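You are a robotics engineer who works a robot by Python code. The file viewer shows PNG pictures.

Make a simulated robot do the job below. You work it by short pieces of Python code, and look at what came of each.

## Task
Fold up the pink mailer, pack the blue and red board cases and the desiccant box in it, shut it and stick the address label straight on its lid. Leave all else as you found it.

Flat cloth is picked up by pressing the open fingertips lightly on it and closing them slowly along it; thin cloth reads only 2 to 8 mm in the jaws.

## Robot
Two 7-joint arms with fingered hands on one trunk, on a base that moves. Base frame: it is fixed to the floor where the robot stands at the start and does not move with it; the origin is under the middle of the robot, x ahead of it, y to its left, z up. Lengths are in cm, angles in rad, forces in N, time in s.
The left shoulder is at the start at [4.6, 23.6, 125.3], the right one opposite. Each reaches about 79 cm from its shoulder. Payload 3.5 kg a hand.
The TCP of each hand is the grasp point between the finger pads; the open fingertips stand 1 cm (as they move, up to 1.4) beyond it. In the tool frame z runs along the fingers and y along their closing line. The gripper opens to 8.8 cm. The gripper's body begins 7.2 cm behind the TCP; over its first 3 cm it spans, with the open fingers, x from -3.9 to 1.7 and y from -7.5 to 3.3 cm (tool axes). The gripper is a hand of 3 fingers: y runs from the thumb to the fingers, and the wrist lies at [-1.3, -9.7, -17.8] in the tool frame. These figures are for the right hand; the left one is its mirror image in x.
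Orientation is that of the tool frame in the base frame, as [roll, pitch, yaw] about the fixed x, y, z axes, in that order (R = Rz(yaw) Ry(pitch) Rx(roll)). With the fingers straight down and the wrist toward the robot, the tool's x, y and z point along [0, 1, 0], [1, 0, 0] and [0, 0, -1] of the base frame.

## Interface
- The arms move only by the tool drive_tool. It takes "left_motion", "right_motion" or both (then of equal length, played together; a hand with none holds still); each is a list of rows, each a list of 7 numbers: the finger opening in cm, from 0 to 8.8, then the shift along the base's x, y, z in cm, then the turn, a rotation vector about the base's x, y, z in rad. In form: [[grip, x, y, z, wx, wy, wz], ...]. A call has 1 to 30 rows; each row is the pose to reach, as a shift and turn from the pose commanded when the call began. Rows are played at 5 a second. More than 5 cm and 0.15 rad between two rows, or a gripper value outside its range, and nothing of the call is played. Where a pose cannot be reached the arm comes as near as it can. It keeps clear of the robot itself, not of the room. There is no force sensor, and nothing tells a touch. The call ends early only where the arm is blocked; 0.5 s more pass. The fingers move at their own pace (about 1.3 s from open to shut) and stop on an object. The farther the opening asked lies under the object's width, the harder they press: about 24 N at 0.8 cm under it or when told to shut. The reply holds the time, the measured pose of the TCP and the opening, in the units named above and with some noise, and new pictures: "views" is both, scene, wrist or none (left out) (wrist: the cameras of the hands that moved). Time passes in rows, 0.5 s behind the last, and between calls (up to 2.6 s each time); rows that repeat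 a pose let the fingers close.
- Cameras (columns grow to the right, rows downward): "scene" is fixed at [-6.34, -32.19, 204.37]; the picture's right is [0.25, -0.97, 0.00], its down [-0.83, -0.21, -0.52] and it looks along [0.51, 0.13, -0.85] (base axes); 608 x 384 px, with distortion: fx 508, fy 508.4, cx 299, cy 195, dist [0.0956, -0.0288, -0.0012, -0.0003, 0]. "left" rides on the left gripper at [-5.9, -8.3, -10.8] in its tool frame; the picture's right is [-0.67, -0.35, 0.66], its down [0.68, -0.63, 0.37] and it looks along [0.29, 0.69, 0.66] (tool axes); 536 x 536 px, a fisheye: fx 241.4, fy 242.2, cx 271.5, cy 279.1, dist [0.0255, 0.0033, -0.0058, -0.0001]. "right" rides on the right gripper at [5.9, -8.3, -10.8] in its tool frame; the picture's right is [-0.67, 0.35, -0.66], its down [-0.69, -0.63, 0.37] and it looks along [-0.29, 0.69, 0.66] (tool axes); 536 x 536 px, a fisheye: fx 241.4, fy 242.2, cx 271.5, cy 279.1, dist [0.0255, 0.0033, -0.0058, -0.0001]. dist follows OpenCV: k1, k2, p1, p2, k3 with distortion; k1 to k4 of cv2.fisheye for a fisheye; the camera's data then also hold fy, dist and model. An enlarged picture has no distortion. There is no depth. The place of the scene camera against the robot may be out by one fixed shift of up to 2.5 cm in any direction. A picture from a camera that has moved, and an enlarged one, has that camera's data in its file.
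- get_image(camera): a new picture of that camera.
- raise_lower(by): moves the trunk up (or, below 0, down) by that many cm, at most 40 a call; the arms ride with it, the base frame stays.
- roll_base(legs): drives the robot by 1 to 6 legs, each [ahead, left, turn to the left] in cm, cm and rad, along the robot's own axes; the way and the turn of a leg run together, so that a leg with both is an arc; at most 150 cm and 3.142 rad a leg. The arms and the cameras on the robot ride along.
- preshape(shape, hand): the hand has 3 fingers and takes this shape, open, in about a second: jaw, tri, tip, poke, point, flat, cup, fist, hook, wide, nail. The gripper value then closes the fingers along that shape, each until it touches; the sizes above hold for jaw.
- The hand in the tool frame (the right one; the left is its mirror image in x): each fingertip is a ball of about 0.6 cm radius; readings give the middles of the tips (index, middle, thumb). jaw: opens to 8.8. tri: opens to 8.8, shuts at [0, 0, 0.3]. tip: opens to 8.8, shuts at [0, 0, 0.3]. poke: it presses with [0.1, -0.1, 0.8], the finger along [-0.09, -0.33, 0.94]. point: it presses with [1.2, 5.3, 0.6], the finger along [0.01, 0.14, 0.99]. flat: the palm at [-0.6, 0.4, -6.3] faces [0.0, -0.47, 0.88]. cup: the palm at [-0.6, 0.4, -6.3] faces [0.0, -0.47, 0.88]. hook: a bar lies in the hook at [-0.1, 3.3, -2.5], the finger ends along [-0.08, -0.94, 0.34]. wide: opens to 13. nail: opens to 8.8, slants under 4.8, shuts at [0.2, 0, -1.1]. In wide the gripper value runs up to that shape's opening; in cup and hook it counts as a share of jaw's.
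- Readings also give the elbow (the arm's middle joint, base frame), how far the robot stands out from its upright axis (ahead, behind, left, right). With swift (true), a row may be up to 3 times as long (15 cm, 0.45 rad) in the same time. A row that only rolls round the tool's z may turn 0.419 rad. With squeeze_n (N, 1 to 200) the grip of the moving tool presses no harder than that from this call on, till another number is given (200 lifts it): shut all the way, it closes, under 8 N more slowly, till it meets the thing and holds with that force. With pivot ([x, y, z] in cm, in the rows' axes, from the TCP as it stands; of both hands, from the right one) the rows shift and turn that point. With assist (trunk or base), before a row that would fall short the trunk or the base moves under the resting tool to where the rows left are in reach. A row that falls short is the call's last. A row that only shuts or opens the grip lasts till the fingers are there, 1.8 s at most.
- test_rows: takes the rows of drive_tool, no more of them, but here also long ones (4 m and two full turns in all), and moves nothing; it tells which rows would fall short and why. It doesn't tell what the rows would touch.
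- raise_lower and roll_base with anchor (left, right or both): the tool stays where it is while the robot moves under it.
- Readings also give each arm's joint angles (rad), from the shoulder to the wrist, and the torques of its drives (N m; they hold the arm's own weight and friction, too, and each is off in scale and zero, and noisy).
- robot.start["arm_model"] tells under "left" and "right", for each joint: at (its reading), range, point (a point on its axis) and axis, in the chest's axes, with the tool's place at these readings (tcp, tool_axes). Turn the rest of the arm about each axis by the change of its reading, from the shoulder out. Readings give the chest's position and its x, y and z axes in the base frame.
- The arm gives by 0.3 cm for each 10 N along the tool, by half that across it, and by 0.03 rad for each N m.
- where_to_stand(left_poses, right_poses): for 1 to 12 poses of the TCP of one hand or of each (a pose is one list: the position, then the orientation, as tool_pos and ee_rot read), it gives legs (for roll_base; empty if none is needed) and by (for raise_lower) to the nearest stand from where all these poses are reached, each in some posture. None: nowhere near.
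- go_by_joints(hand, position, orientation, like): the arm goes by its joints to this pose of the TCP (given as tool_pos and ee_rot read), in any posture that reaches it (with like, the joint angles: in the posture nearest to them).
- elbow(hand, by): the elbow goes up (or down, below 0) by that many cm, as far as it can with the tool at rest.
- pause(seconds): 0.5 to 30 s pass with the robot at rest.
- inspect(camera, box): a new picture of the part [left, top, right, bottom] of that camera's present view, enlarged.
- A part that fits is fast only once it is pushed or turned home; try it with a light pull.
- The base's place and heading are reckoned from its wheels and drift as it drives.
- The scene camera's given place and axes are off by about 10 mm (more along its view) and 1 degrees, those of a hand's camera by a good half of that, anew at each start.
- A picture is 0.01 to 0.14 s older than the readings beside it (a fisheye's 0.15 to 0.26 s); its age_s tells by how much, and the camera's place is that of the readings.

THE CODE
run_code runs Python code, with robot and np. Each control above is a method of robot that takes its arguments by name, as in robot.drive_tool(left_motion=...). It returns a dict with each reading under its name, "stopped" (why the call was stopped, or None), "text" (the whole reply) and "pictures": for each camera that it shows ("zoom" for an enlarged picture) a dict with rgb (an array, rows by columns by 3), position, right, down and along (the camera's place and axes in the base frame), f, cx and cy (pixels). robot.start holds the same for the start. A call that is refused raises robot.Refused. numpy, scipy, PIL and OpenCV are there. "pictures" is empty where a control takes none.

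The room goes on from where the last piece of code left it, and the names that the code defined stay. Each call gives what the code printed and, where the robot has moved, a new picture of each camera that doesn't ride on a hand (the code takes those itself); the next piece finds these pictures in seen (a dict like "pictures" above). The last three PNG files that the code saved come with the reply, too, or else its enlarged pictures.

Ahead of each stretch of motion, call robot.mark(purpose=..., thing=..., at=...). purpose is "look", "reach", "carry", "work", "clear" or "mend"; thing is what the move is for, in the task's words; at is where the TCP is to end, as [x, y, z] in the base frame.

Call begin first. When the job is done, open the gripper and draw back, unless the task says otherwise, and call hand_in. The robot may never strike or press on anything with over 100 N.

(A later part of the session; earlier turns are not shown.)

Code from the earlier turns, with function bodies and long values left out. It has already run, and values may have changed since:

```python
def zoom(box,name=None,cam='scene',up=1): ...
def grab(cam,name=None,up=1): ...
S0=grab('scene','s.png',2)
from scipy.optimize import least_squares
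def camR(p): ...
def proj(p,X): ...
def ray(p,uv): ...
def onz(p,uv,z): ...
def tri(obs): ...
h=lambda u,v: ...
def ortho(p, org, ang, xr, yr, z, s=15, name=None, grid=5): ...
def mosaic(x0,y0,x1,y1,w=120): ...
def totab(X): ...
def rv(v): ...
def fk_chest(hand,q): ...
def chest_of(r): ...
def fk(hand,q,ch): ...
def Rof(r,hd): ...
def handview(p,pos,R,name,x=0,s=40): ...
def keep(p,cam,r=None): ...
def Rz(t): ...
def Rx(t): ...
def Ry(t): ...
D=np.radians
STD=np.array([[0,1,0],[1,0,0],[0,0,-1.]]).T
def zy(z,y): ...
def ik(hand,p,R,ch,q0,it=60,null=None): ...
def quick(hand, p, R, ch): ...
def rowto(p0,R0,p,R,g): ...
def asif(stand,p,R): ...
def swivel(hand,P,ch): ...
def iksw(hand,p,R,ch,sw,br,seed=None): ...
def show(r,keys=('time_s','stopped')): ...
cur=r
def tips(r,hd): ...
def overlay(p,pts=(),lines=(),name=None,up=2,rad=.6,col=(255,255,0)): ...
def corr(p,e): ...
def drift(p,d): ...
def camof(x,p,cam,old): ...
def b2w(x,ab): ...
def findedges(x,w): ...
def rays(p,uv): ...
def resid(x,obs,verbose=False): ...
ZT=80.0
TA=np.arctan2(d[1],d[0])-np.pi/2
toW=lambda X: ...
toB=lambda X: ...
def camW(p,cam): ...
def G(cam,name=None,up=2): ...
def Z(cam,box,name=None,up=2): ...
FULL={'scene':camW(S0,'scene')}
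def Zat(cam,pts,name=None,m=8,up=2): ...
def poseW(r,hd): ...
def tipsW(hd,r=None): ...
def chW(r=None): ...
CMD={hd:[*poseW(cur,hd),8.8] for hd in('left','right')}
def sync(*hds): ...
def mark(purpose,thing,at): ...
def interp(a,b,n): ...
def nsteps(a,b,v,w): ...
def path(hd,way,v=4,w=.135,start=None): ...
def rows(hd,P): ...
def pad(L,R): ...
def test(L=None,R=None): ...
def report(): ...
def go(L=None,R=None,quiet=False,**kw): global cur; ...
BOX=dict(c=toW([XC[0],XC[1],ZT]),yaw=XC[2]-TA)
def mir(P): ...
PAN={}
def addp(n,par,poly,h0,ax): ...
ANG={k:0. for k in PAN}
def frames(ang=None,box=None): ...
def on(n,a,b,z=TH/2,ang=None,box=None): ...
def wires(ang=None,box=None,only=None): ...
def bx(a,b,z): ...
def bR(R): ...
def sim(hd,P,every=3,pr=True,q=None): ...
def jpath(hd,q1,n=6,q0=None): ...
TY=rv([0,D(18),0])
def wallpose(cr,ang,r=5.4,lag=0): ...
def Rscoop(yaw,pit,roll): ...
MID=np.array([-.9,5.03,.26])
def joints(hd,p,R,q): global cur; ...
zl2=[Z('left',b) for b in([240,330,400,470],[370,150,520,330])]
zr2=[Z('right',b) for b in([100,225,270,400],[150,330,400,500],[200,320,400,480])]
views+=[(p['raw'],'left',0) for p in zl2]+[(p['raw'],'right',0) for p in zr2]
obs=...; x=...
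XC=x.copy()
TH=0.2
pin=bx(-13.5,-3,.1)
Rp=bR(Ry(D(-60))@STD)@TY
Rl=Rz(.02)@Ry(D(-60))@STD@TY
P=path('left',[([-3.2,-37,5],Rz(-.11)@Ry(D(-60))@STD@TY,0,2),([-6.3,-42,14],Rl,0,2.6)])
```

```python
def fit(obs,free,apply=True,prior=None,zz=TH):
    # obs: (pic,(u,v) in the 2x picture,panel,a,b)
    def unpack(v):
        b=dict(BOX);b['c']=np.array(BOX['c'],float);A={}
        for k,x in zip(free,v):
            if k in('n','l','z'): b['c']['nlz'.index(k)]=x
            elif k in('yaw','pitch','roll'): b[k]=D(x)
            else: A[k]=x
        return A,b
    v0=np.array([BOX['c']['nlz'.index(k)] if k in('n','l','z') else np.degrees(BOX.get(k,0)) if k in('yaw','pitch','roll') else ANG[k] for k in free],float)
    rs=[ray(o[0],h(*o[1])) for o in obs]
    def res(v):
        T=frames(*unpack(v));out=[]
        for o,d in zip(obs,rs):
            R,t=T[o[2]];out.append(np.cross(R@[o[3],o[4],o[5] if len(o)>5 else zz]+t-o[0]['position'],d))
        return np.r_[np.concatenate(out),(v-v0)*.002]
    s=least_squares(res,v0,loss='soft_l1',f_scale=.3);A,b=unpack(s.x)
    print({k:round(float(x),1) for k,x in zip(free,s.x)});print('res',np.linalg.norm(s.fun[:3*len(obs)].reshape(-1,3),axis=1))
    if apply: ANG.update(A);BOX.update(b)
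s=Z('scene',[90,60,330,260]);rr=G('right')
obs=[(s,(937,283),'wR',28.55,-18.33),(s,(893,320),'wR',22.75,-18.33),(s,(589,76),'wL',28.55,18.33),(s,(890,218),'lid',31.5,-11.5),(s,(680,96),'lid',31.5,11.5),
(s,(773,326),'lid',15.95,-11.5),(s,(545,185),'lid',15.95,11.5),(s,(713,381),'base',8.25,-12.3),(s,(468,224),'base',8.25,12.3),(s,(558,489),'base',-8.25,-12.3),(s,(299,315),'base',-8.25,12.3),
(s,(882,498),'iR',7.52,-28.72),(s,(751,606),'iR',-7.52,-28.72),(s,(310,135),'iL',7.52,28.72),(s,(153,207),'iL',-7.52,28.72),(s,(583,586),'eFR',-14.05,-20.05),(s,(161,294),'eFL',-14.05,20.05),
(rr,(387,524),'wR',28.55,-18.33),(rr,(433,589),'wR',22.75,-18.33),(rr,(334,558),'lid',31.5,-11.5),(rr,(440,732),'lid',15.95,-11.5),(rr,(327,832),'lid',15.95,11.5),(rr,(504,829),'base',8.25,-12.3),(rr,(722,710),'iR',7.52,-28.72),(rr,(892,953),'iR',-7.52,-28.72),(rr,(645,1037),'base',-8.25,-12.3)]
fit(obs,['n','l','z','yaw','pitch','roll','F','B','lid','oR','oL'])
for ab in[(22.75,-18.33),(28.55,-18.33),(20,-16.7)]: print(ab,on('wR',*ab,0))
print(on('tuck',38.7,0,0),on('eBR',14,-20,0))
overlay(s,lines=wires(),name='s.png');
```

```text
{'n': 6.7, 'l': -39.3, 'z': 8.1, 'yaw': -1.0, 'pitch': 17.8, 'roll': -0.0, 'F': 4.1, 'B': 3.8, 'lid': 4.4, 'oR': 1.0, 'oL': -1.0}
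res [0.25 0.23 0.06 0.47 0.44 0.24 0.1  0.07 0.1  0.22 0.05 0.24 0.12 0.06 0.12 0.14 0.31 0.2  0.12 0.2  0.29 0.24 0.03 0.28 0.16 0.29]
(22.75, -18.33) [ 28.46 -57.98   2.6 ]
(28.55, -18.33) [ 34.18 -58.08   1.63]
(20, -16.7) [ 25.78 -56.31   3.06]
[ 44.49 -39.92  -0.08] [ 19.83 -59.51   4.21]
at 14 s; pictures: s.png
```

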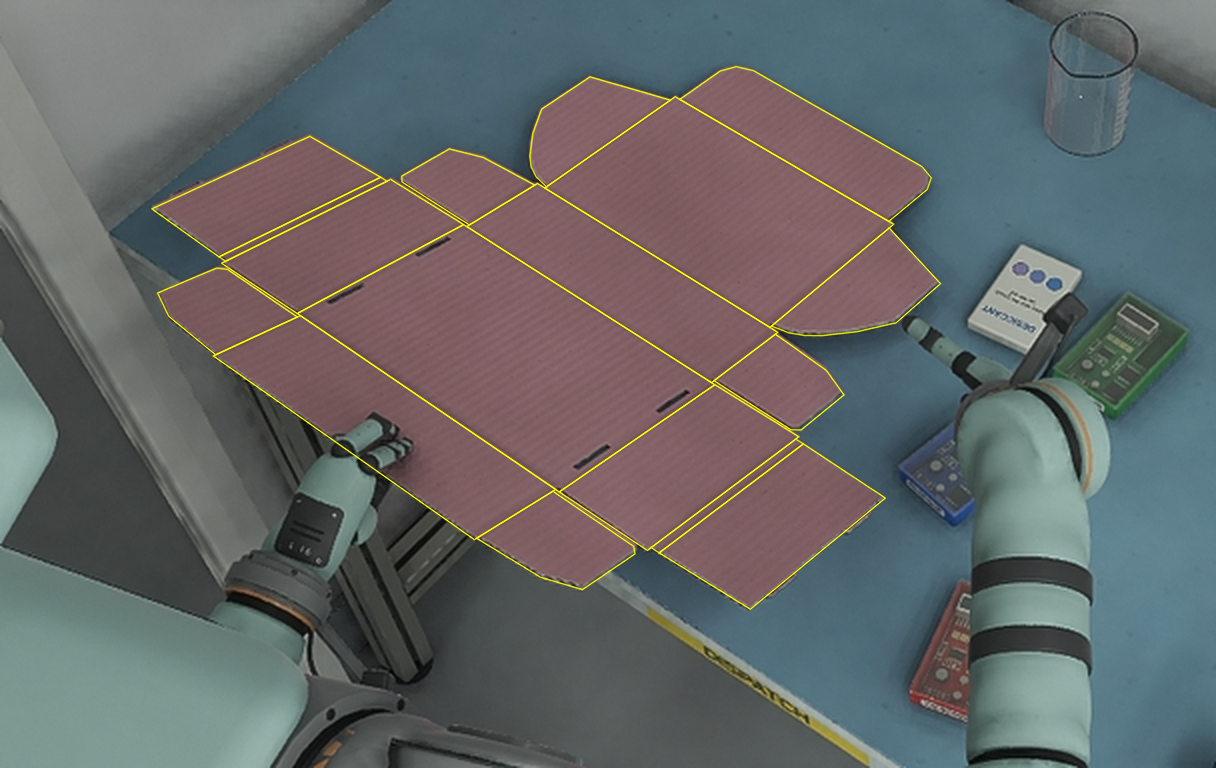

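```python
def viatip(tip,R,off): return np.array(tip,float)-R@off
Ra=Rscoop(72,14,-22);Rb=Rscoop(74,5,-18)
P=path('right',[(viatip([24.8,-62,3],Ra,MID),Ra,8.8,3.5),(viatip([25.8,-59,1.0],Ra,MID),Ra,8.8,2),(viatip([26.6,-56,.95],Ra,MID),Ra,8.8,1.6),(viatip([27.2,-53.6,2.3],Rb,MID),Rb,8.8,1.4)])
sim('right',P,2)
mark('reach','pink mailer lid',P[-1][0])
if test(R=P): go(R=P)
print(tipsW('right'))
R_,t_=frames()['F'];pF=R_.T@(poseW(cur,'left')[0]-t_);print('TCP in F',pF,(tipsW('left')-t_)@R_)
G('right','r.png');Z('scene',[90,60,330,260],'s.png');
```

```text
1 [ 0.5   0.61 -0.33  1.39  1.29 -1.11  2.43] err 0.0 0.00 elb [-12. -90.  22.] wr [ 14. -76.  22.]
  3 [ 0.59  0.49 -0.37  1.18  1.23 -1.02  2.35] err 0.0 0.00 elb [-10. -86.  22.] wr [ 15. -72.  19.]
  5 [ 0.66  0.42 -0.39  1.05  1.19 -0.97  2.32] err 0.0 0.00 elb [ -9. -83.  23.] wr [ 16. -69.  18.]
  7 [ 0.71  0.37 -0.37  0.95  1.29 -0.92  2.21] err 0.0 0.00 elb [ -8. -81.  23.] wr [ 17. -68.  18.]
  8 [ 0.73  0.34 -0.32  0.89  1.4  -0.91  2.09] err 0.0 0.00 elb [ -8. -80.  23.] wr [ 18. -68.  18.]
test 9 ['every row is in reach']
  msg ["right joints allow a turn about the tool's z of: [0.524, -1.396]"]
t 16.6
  left W [ -6.09 -42.25  13.79] err [ 0.21 -0.25 -0.21] [-0.1  0.1 -0.2] open 0.01 elb [-49. -30.  14.] 
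     q [-0.141, 0.244, -0.929, 1.979, -1.391, -1.065, 1.686] tq [1.8, -2.14, -0.69, 5.39, -0.52, -0.13, 0.1]
  right W [ 26.57 -53.38   7.45] err [-0.01 -0.15  0.08] [-0.1  0.1 -0.1] open 8.77 elb [ -8. -80.  23.] 
     q [0.716, 0.346, -0.325, 0.911, 1.384, -0.911, 2.119] tq [11.56, 5.35, 2.75, 4.0, 0.11, 0.31, -0.03]
[[ 28.42 -54.11   2.86]
 [ 27.18 -53.75   2.38]
 [ 25.29 -52.45  12.16]]
TCP in F [-13.98  -3.18   1.07] [[-13.71  -3.61   0.96]
 [-14.14  -2.45   0.95]
 [-13.91  -3.24  -0.04]]
at 17 s; pictures: scene, r.png, s.png
```

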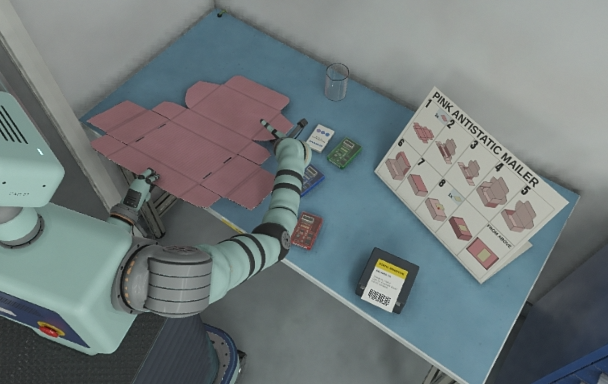

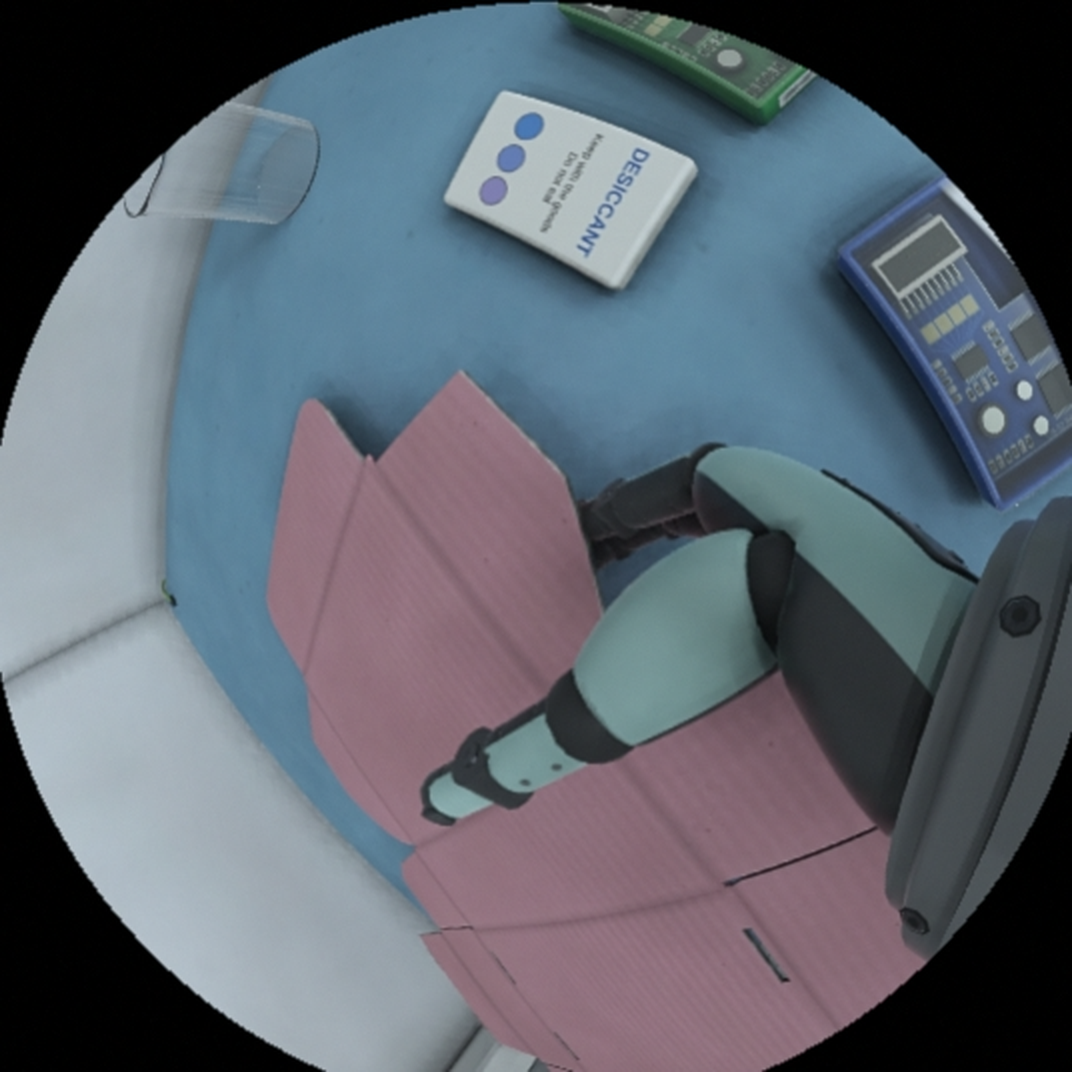

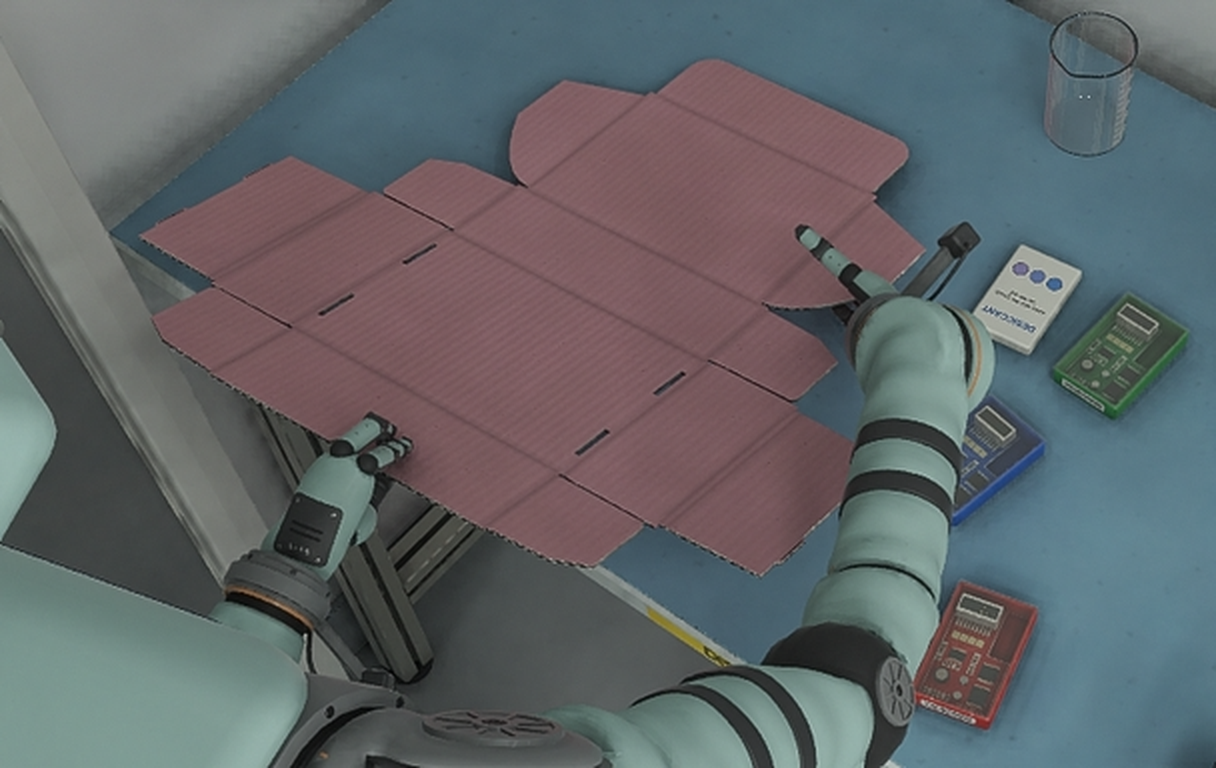

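```python
PC=np.array([0,-.45,.2])
def wallpose(th,lag,cr=(-3.1,-42.3,.1),r=5.7,yaw=0.):
    R=Rz(yaw)@Ry(D(th+8+lag-90))@STD@TY
    return np.array([cr[0]-r*np.cos(D(th)),cr[1],cr[2]+r*np.sin(D(th))])-R@PC,R,0
PLs=path('left',[(*wallpose(30,5),2.5)]+[wallpose(t,l) for t,l in((45,10),(60,13),(75,15),(90,15))])
Rc=Rscoop(76,-8,-14)
PRs=path('right',[(viatip([27.0,-52,2.3],Rc,MID),Rc,8.8,.6)])
sim('left',PLs,3)
mark('work','pink mailer front wall',PLs[-1][0])
if test(L=PLs,R=PRs): go(L=PLs,R=PRs)
rr=G('right','r.png');s=Z('scene',[90,60,330,260],'s.png');ll=G('left','l.png')
```

```text
2 [-0.16  0.24 -0.92  1.86 -1.35 -1.05  1.71] err 0.0 0.00 elb [-50. -30.  14.] wr [-27. -47.  11.]
  5 [-0.19  0.2  -0.88  1.85 -1.13 -0.98  1.45] err 0.0 0.00 elb [-50. -31.  14.] wr [-26. -47.  11.]
  8 [-0.16  0.05 -0.76  1.98 -0.51 -1.18  0.83] err 0.0 0.00 elb [-48. -35.  14.] wr [-22. -47.  17.]
  11 [-0.05 -0.17 -0.6   1.95 -0.17 -1.55  0.57] err 0.0 0.00 elb [-42. -40.  14.] wr [-16. -47.  22.]
  14 [ 0.15 -0.4  -0.35  1.75 -0.03 -1.9   0.46] err 0.0 0.00 elb [-36. -44.  17.] wr [ -8. -47.  25.]
  15 [ 0.28 -0.4  -0.28  1.63  0.11 -2.08  0.56] err 0.1 0.00 elb [-32. -44.  18.] wr [ -5. -47.  25.]
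test 16 ['every row is in reach']
  msg ["left joints allow a turn about the tool's z of: [2.269, -0.698]", "right joints allow a turn about the tool's z of: [0.175, -0.698]"]
t 21.9
  left W [ -2.51 -42.47   5.97] err [ 0.1  -0.11  0.17] [-0.1 -0.5  0.1] open 0.13 elb [-23. -25.  22.] 
     q [0.75, 0.281, -0.97, 1.684, 1.185, -2.265, 1.539] tq [10.89, -0.34, 3.12, 3.4, -0.02, -0.17, -0.03]
  right W [ 26.3  -52.85   7.21] err [-0.13  0.   -0.1 ] [ 0.3  0.1 -0.2] open 8.79 elb [ -8. -78.  23.] 
     q [0.733, 0.265, -0.138, 0.691, 1.74, -0.951, 1.689] tq [12.41, 5.49, 2.07, 4.13, 0.47, 0.29, -0.24]
at 22 s; pictures: scene, r.png, s.png, l.png
```

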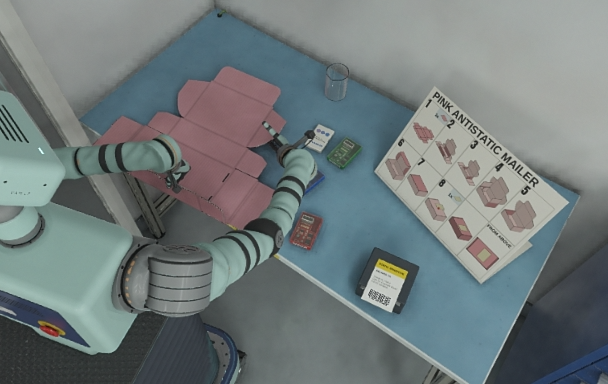

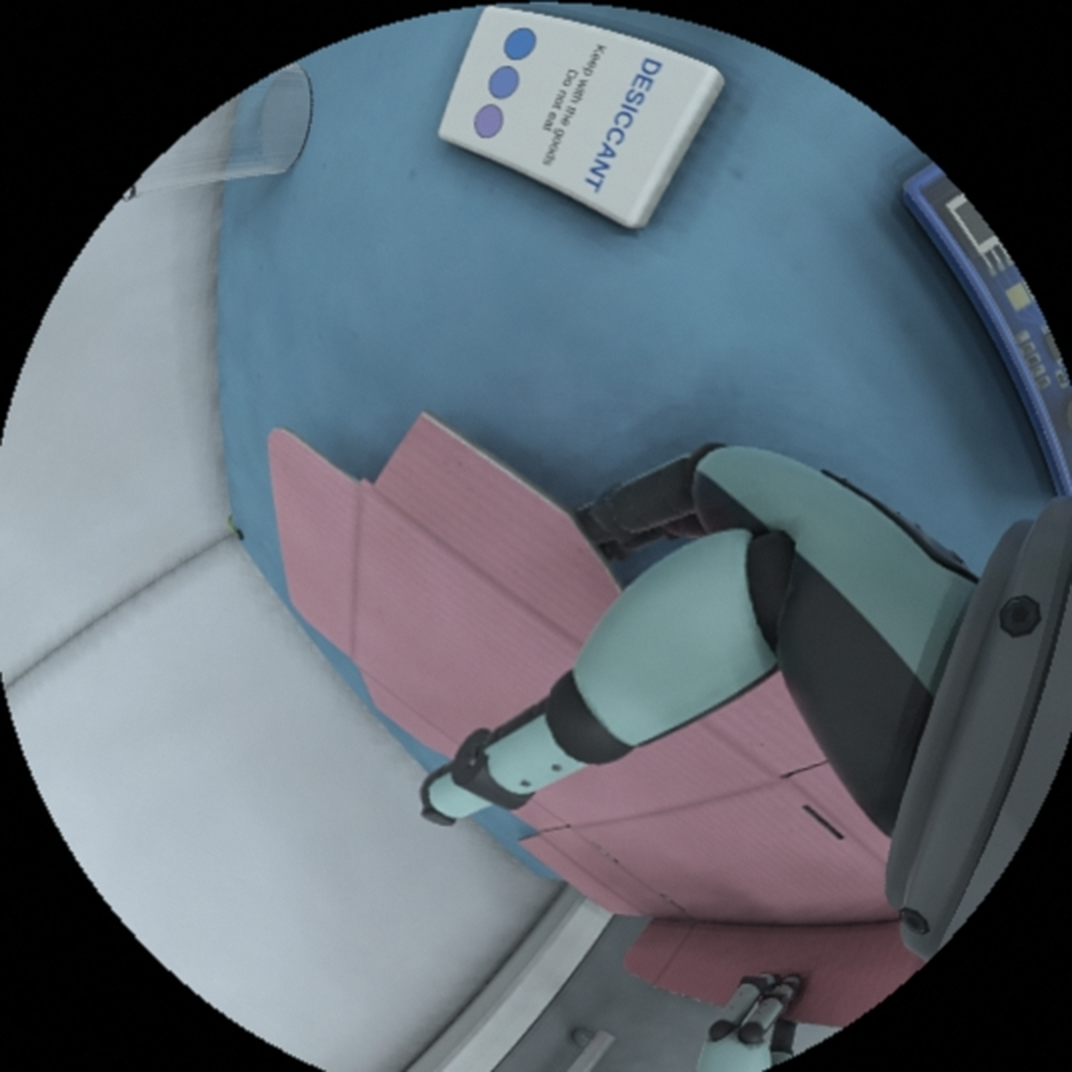

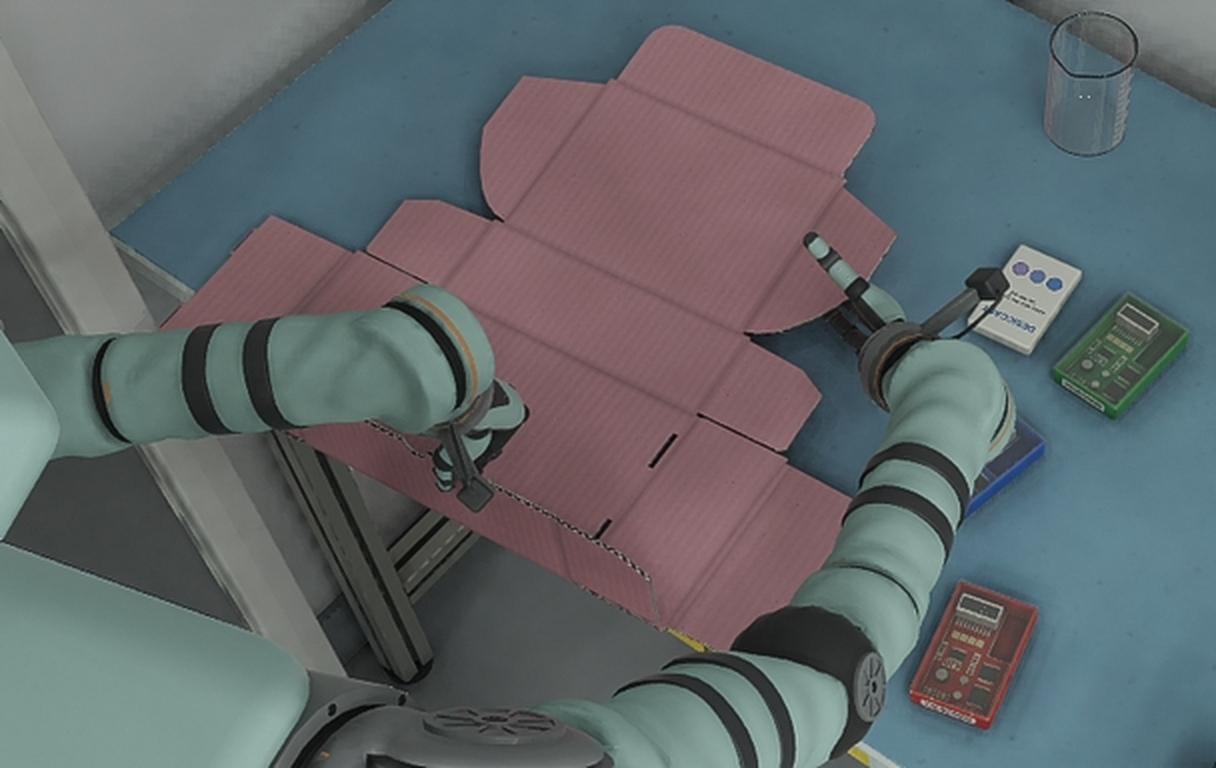

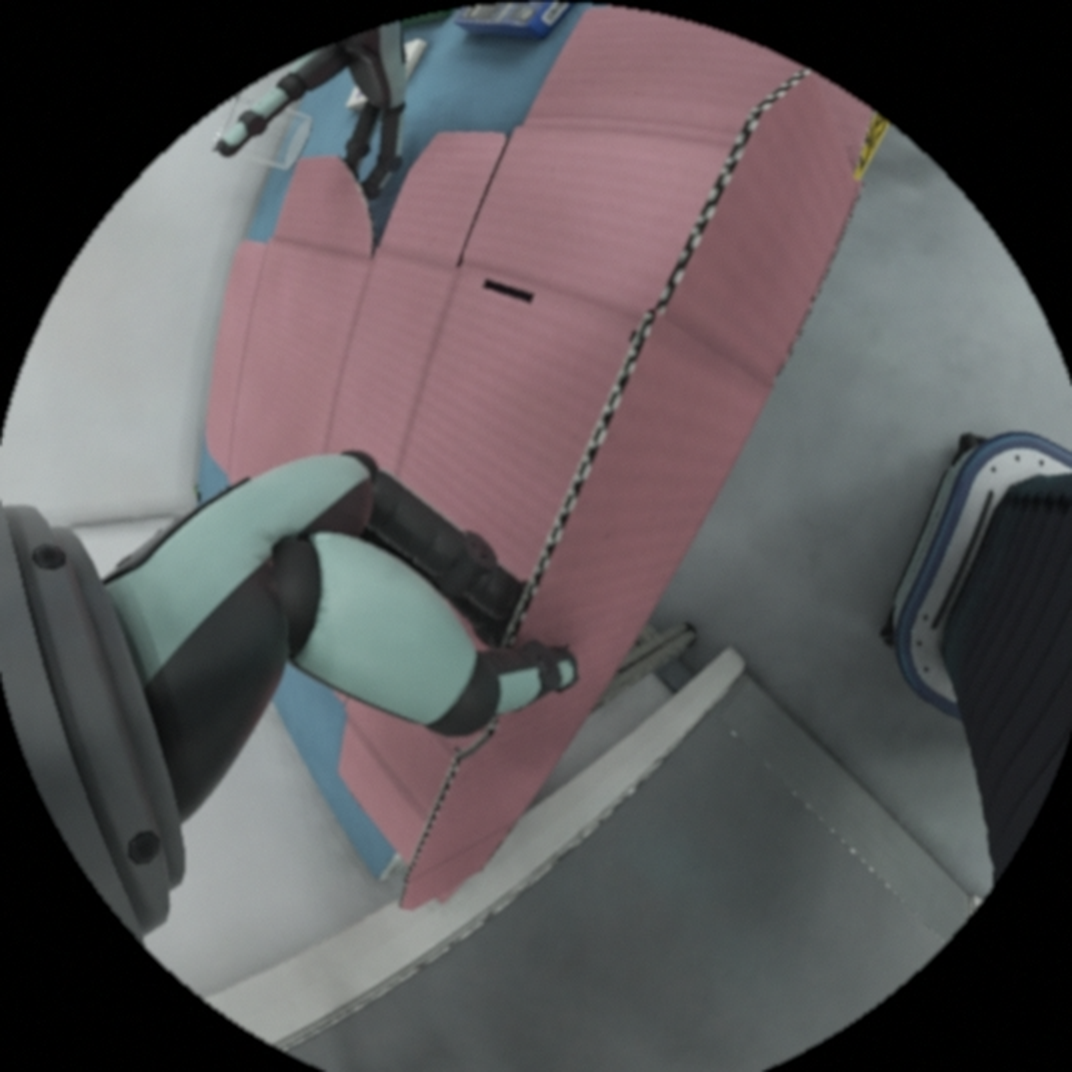

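```python
ANG['F']=90;BOX['pitch']=0;BOX['c'][2]=0
obs=[(s,(896,236),'wR',28.55,-18.33),(s,(523,76),'wL',28.55,18.33),(s,(484,126),'wL',22.75,18.33),(s,(845,179),'lid',31.5,-11.5),(s,(612,80),'lid',31.5,11.5),
(s,(745,332),'lid',15.95,-11.5),(s,(503,220),'lid',15.95,11.5),(s,(698,414),'base',8.25,-12.3),(s,(271,215),'iL',7.52,28.72),(s,(820,396),'eBR',14.05,-20.05),(s,(650,578),'eFR',-14.05,-20.05,.1),(s,(560,519),'F',-15.8,-12.28,.1),(s,(564,574),'base',-8.25,-12.3,0),(s,(787,456),'oR',8.17,-20.45),
(rr,(424,411),'wR',28.55,-18.33),(rr,(569,512),'wR',22.75,-18.33),(rr,(366,478),'lid',31.5,-11.5),(rr,(784,777),'base',8.25,-12.3),(rr,(624,959),'eFL',-14.05,20.05),(rr,(519,839),'iL',7.52,28.72),
(ll,(460,265),'base',8.25,-12.3),(ll,(374,256),'lid',15.95,-11.5),(ll,(650,314),'F',-15.8,-12.28,.1),(ll,(775,382),'base',-8.25,-12.3,0),(ll,(807,71),'eFR',-14.05,-20.05,.1),(ll,(512,128),'oR',8.17,-20.45),(ll,(339,773),'iL',7.52,28.72),(ll,(339,157),'wR',22.75,-18.33),(ll,(300,159),'wR',28.55,-18.33)]
fit(obs,['n','l','z','yaw','pitch','roll','F','B','lid','wR'])
def inpanel(n,X): R,t=frames()[n];return (np.asarray(X)-t)@R
print(inpanel('wR',tipsW('right')));print(inpanel('F',tipsW('left')))
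print('flap corners',on('iR',-7.52,-28.72),on('oR',-8.17,-20.45),on('iL',-7.52,28.72))
overlay(ll,lines=wires(),name='l.png');
```

```text
{'n': 4.3, 'l': -39.0, 'z': 0.6, 'yaw': 5.5, 'pitch': -1.8, 'roll': -1.2, 'F': 96.5, 'B': 2.8, 'lid': 4.0, 'wR': 8.9}
res [0.33 0.11 0.08 0.31 0.22 0.2  0.07 0.05 0.14 0.43 0.34 0.26 0.82 0.23 0.22 0.18 0.04 0.11 0.33 0.01 0.46 0.49 0.16 0.45 0.15 0.18 0.25 0.26 0.17]
[[ 22.53 -15.54  -0.88]
 [ 21.28 -14.98  -0.98]
 [ 20.86 -17.68   8.69]]
[[-13.47  -3.35   0.55]
 [-14.09  -2.19   0.7 ]
 [-13.85  -2.89  -0.28]]
flap corners [ -0.51 -68.28   1.32] [ -1.93 -60.12   0.98] [ -5.94 -11.13  -0.44]
at 22 s; pictures: l.png
```

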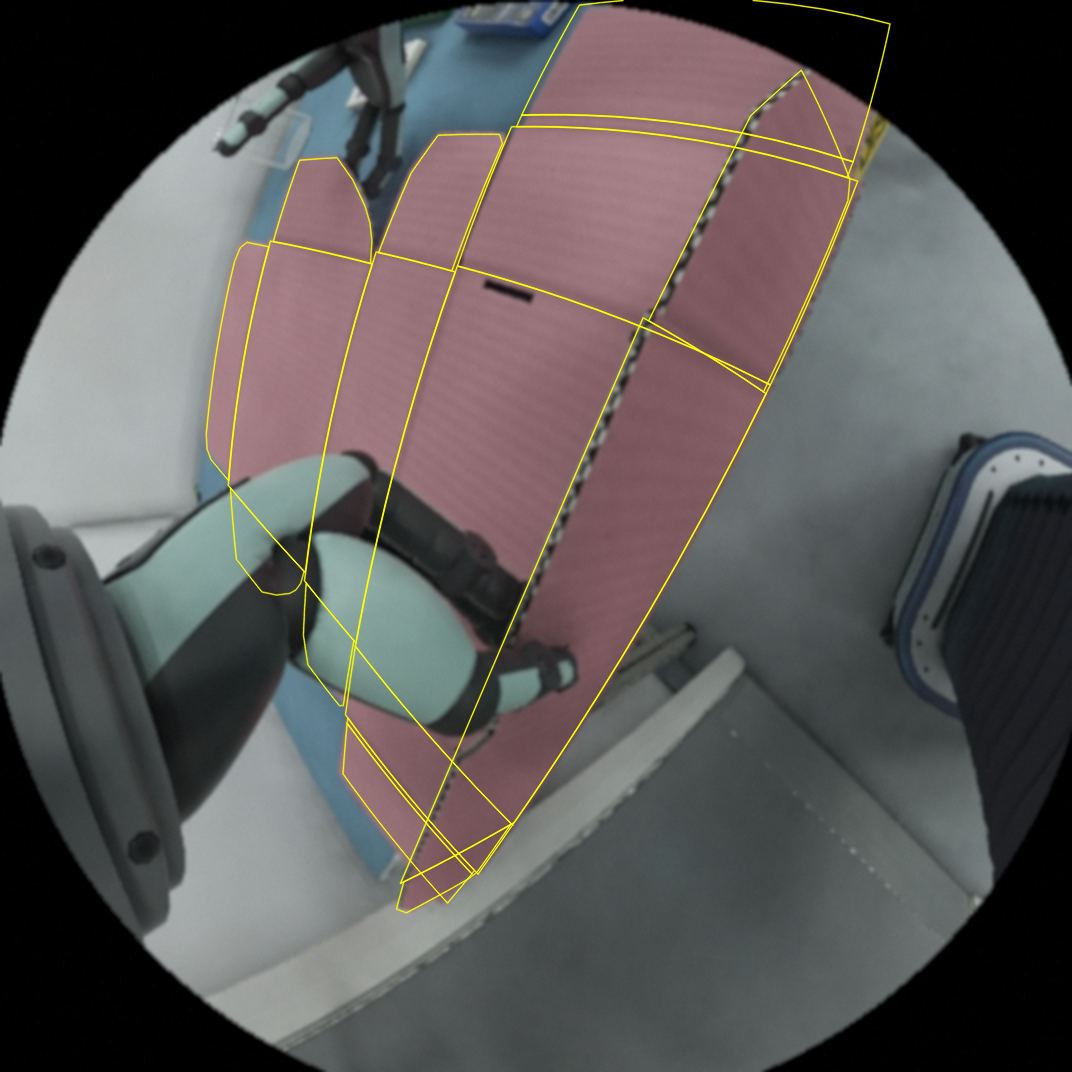

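```python
def carry(hd,panel,ang,box,g=None):
    R0,t0=frames()[panel];R1,t1=frames(ang,box)[panel];Q=R1@R0.T
    return Q@(CMD[hd][0]-t0)+t1,Q@CMD[hd][1],g
nb=dict(c=np.array([4.8,-39.3,.4]),yaw=D(-.5),pitch=D(-1.8),roll=D(-1.2))
for F in(114,110,106):
    tl_=carry('left','F',{'F':F},nb)
    PLs=interp(tuple(CMD['left']),(tl_[0],tl_[1],0),5)
    tr=CMD['right'][0]+[.6,-2.9,.7]
    PRs=interp(tuple(CMD['right']),(tr,CMD['right'][1],8.8),5)
    print(F,tl_[0]);ok=test(L=PLs,R=PRs)
    if ok: break
```

```text
114 [ -0.84 -41.96   5.06]
test 5 ['every row is in reach']
at 22 s; pictures: scene
```

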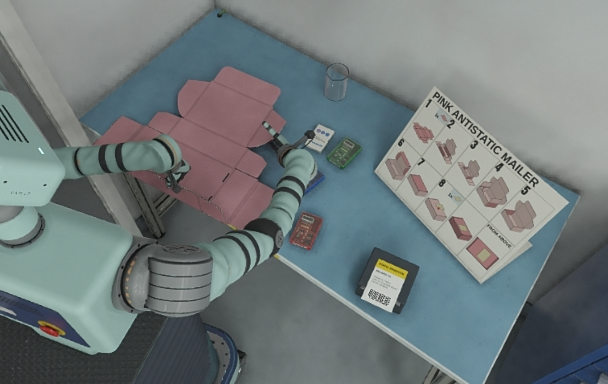

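```python
tl_=carry('left','F',{'F':106},nb)
PLs=interp(tuple(CMD['left']),(tl_[0],tl_[1],0),4)
PRs=interp(tuple(CMD['right']),(tr,CMD['right'][1],8.8),4)
mark('work','pink mailer front wall',tl_[0])
go(L=PLs,R=PRs)
s1=Z('scene',[90,60,330,260],'s1.png');ll1=G('left');rr1=G('right')
p0=CMD['left'][0];Ru=Ry(D(14))@STD@TY
P=path('left',[(p0+[-.3,0,.1],None,3),(p0+[-1,0,1.2],Ry(D(22))@STD@TY,5),(p0+[-.8,.3,4.8],Ru,5,2.5)])
mark('clear','pink mailer front wall',P[-1][0])
go(L=P)
s=Z('scene',[90,60,330,260],'s.png');ll=G('left','l.png');rr=G('right')
```

```text
msg ["left joints allow a turn about the tool's z of: [1.745, -1.571]", "right joints allow a turn about the tool's z of: [0.175, -1.222]"]
t 23.4
  left W [ -1.46 -41.99   5.43] err [ 0.07 -0.04  0.06] [ 0.1 -0.3  0.2] open 0.07 elb [-21. -25.  23.] 
     q [0.819, 0.246, -0.939, 1.51, 1.314, -2.241, 1.342] tq [11.93, -0.72, 2.77, 3.54, 0.0, 0.05, -0.06]
  right W [ 27.14 -55.75   7.87] err [ 0.11  0.01 -0.14] [ 0.3  0.1 -0.1] open 8.79 elb [ -8. -80.  23.] 
     q [0.723, 0.312, -0.112, 0.698, 1.778, -1.011, 1.691] tq [12.64, 5.89, 1.95, 4.13, 0.46, 0.33, -0.23]
  msg ["left joints allow a turn about the tool's z of: [2.618, -0.698]"]
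t 25.0
  left W [ -2.33 -41.58  10.13] err [-0.    0.07 -0.04] [-0.1  0.2  0.2] open 5.06 elb [-23. -23.  23.] 
     q [0.745, 0.333, -0.946, 1.868, 1.168, -2.363, 1.641] tq [11.27, -0.42, 3.23, 3.4, -0.23, -0.21, 0.05]
  right W [ 27.15 -55.71   7.89] err [ 0.12  0.04 -0.12] [ 0.3  0.1 -0.1] open 8.79 elb [ -8. -80.  23.] 
     q [0.724, 0.312, -0.112, 0.696, 1.778, -1.011, 1.691] tq [11.67, 6.58, 1.75, 3.99, 0.31, 0.17, -0.18]
at 25 s; pictures: scene, s1.png, s.png, l.png
```

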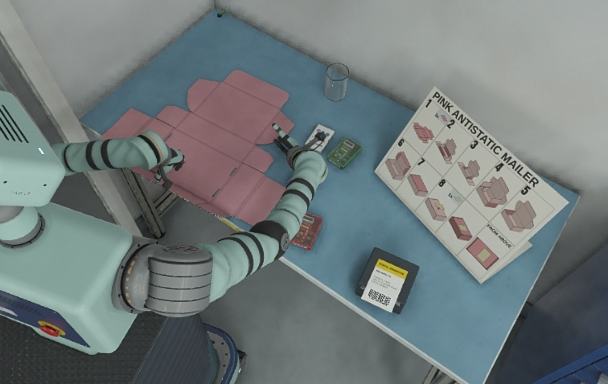

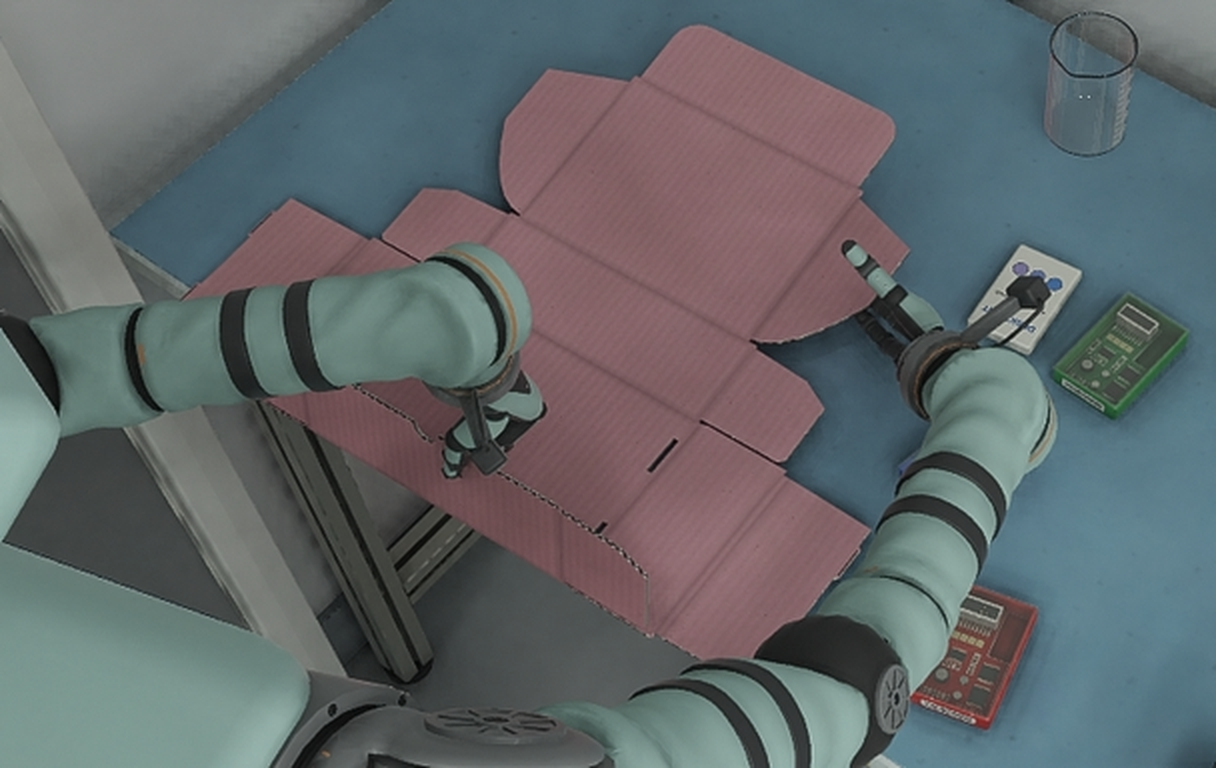

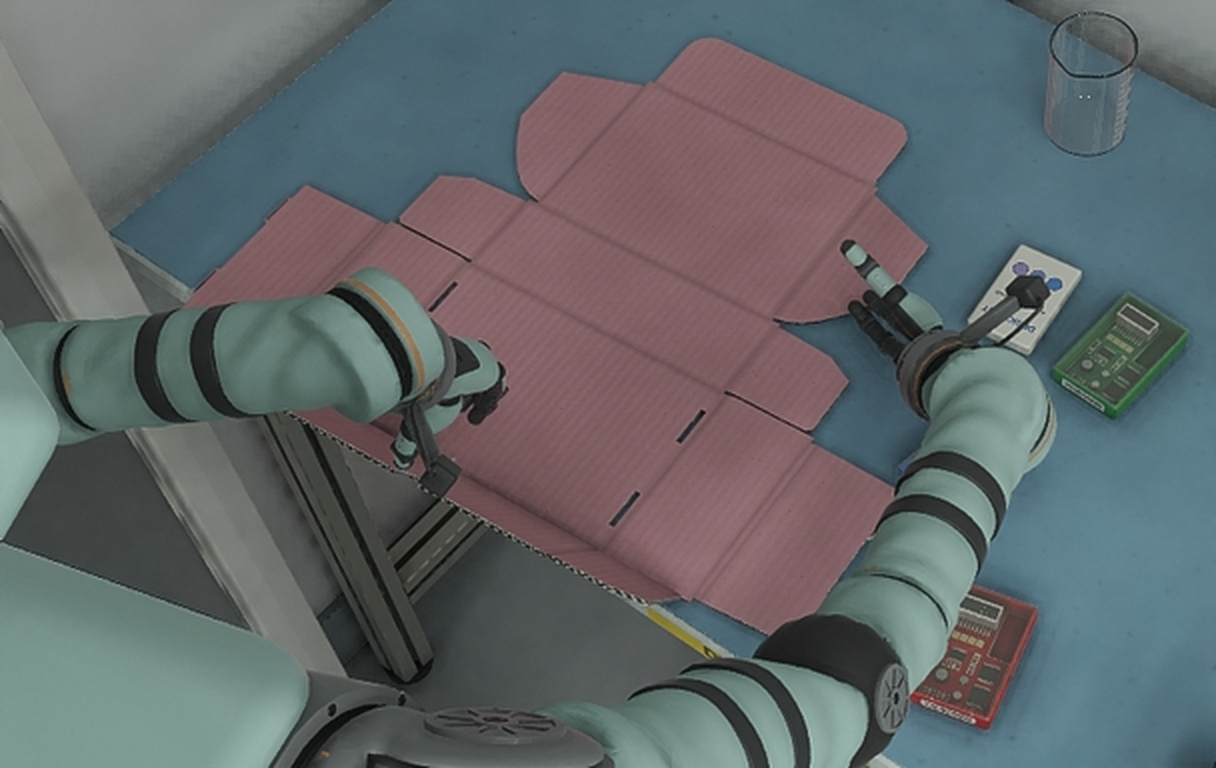

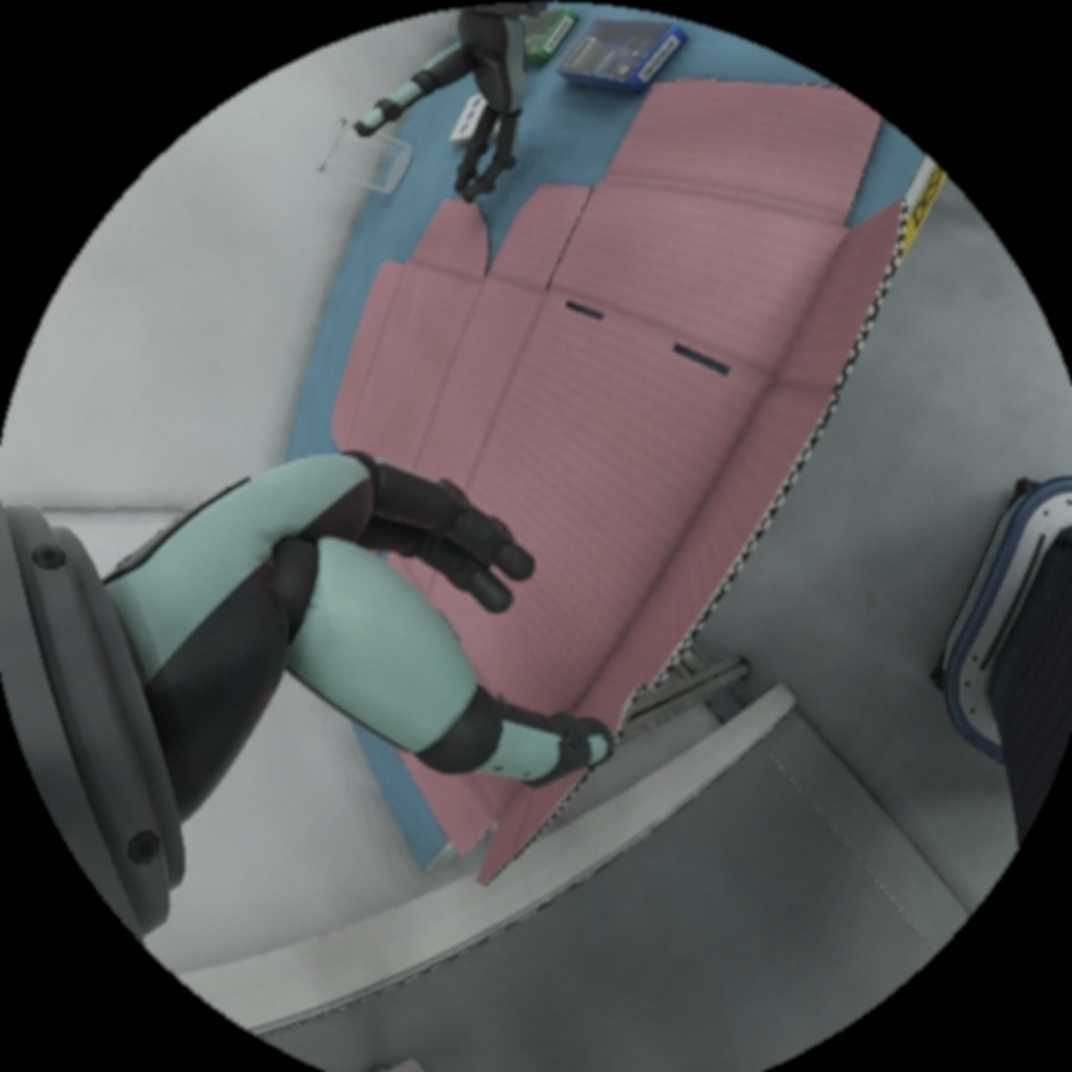

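```python
obs1=[(s1,(909,248),'wR',28.55,-18.33),(s1,(547,69),'wL',28.55,18.33),(s1,(752,342),'lid',15.95,-11.5),(s1,(520,213),'lid',15.95,11.5),(s1,(700,422),'base',8.25,-12.3),(s1,(291,199),'iL',7.52,28.72),(s1,(869,529),'iR',7.52,-28.72),(s1,(824,409),'eBR',14.05,-20.05),(s1,(647,577),'eFR',-14.05,-20.05,.1),(s1,(562,512),'F',-15.8,-12.28,.1),(s1,(561,581),'base',-8.25,-12.3,0)]
fit(obs1,['n','l','z','yaw','F','B','lid'],apply=False)
for k in ANG: ANG[k]=0.
ANG['F']=45;BOX.update(pitch=0,roll=0);BOX['c'][2]=0
obs=[(s,(928,246),'wR',28.55,-18.33),(s,(562,72),'wL',28.55,18.33),(s,(775,320),'lid',15.95,-11.5),(s,(537,201),'lid',15.95,11.5),(s,(726,393),'base',8.25,-12.3),(s,(470,260),'base',8.25,12.3),(s,(305,186),'iL',7.52,28.72),(s,(848,382),'eBR',14.05,-20.05),(s,(692,601),'oR',-8.17,-20.45),(s,(646,602),'eFR',-14.05,-20.05,.1),
(ll,(549,289),'base',8.25,-12.3),(ll,(486,278),'lid',15.95,-11.5),(ll,(838,388),'F',-15.8,-12.28,.1),(ll,(904,198),'eFR',-14.05,-20.05,.1),(ll,(653,83),'iR',7.52,-28.72),(ll,(637,690),'F',-15.8,-1.05,.1),(ll,(481,884),'eFL',-14.05,20.05,.1)]
fit(obs,['n','l','yaw','F'])
print(inpanel('wR',tipsW('right')));print(tipsW('left'))
overlay(ll,lines=wires(),name='l.png');overlay(rr,lines=wires(),name='r.png');
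```

```text
{'n': 4.8, 'l': -38.6, 'z': 0.1, 'yaw': 1.9, 'F': 106.6, 'B': 5.2, 'lid': 2.7}
res [0.12 0.13 0.24 0.18 0.17 0.32 0.21 0.14 0.07 0.38 0.22]
{'n': 7.7, 'l': -38.8, 'yaw': 4.7, 'F': 53.3}
res [0.3  0.12 0.14 0.12 0.01 0.15 0.04 0.37 0.13 0.35 0.39 0.6  0.37 0.07 0.13 0.27 0.32]
[[ 19.84 -18.21   3.27]
 [ 18.59 -17.62   2.88]
 [ 16.69 -18.63  12.69]]
[[  0.57 -41.88   8.88]
 [  0.63 -40.6    9.44]
 [ -5.51 -41.55  10.63]]
at 25 s; pictures: l.png, r.png
```

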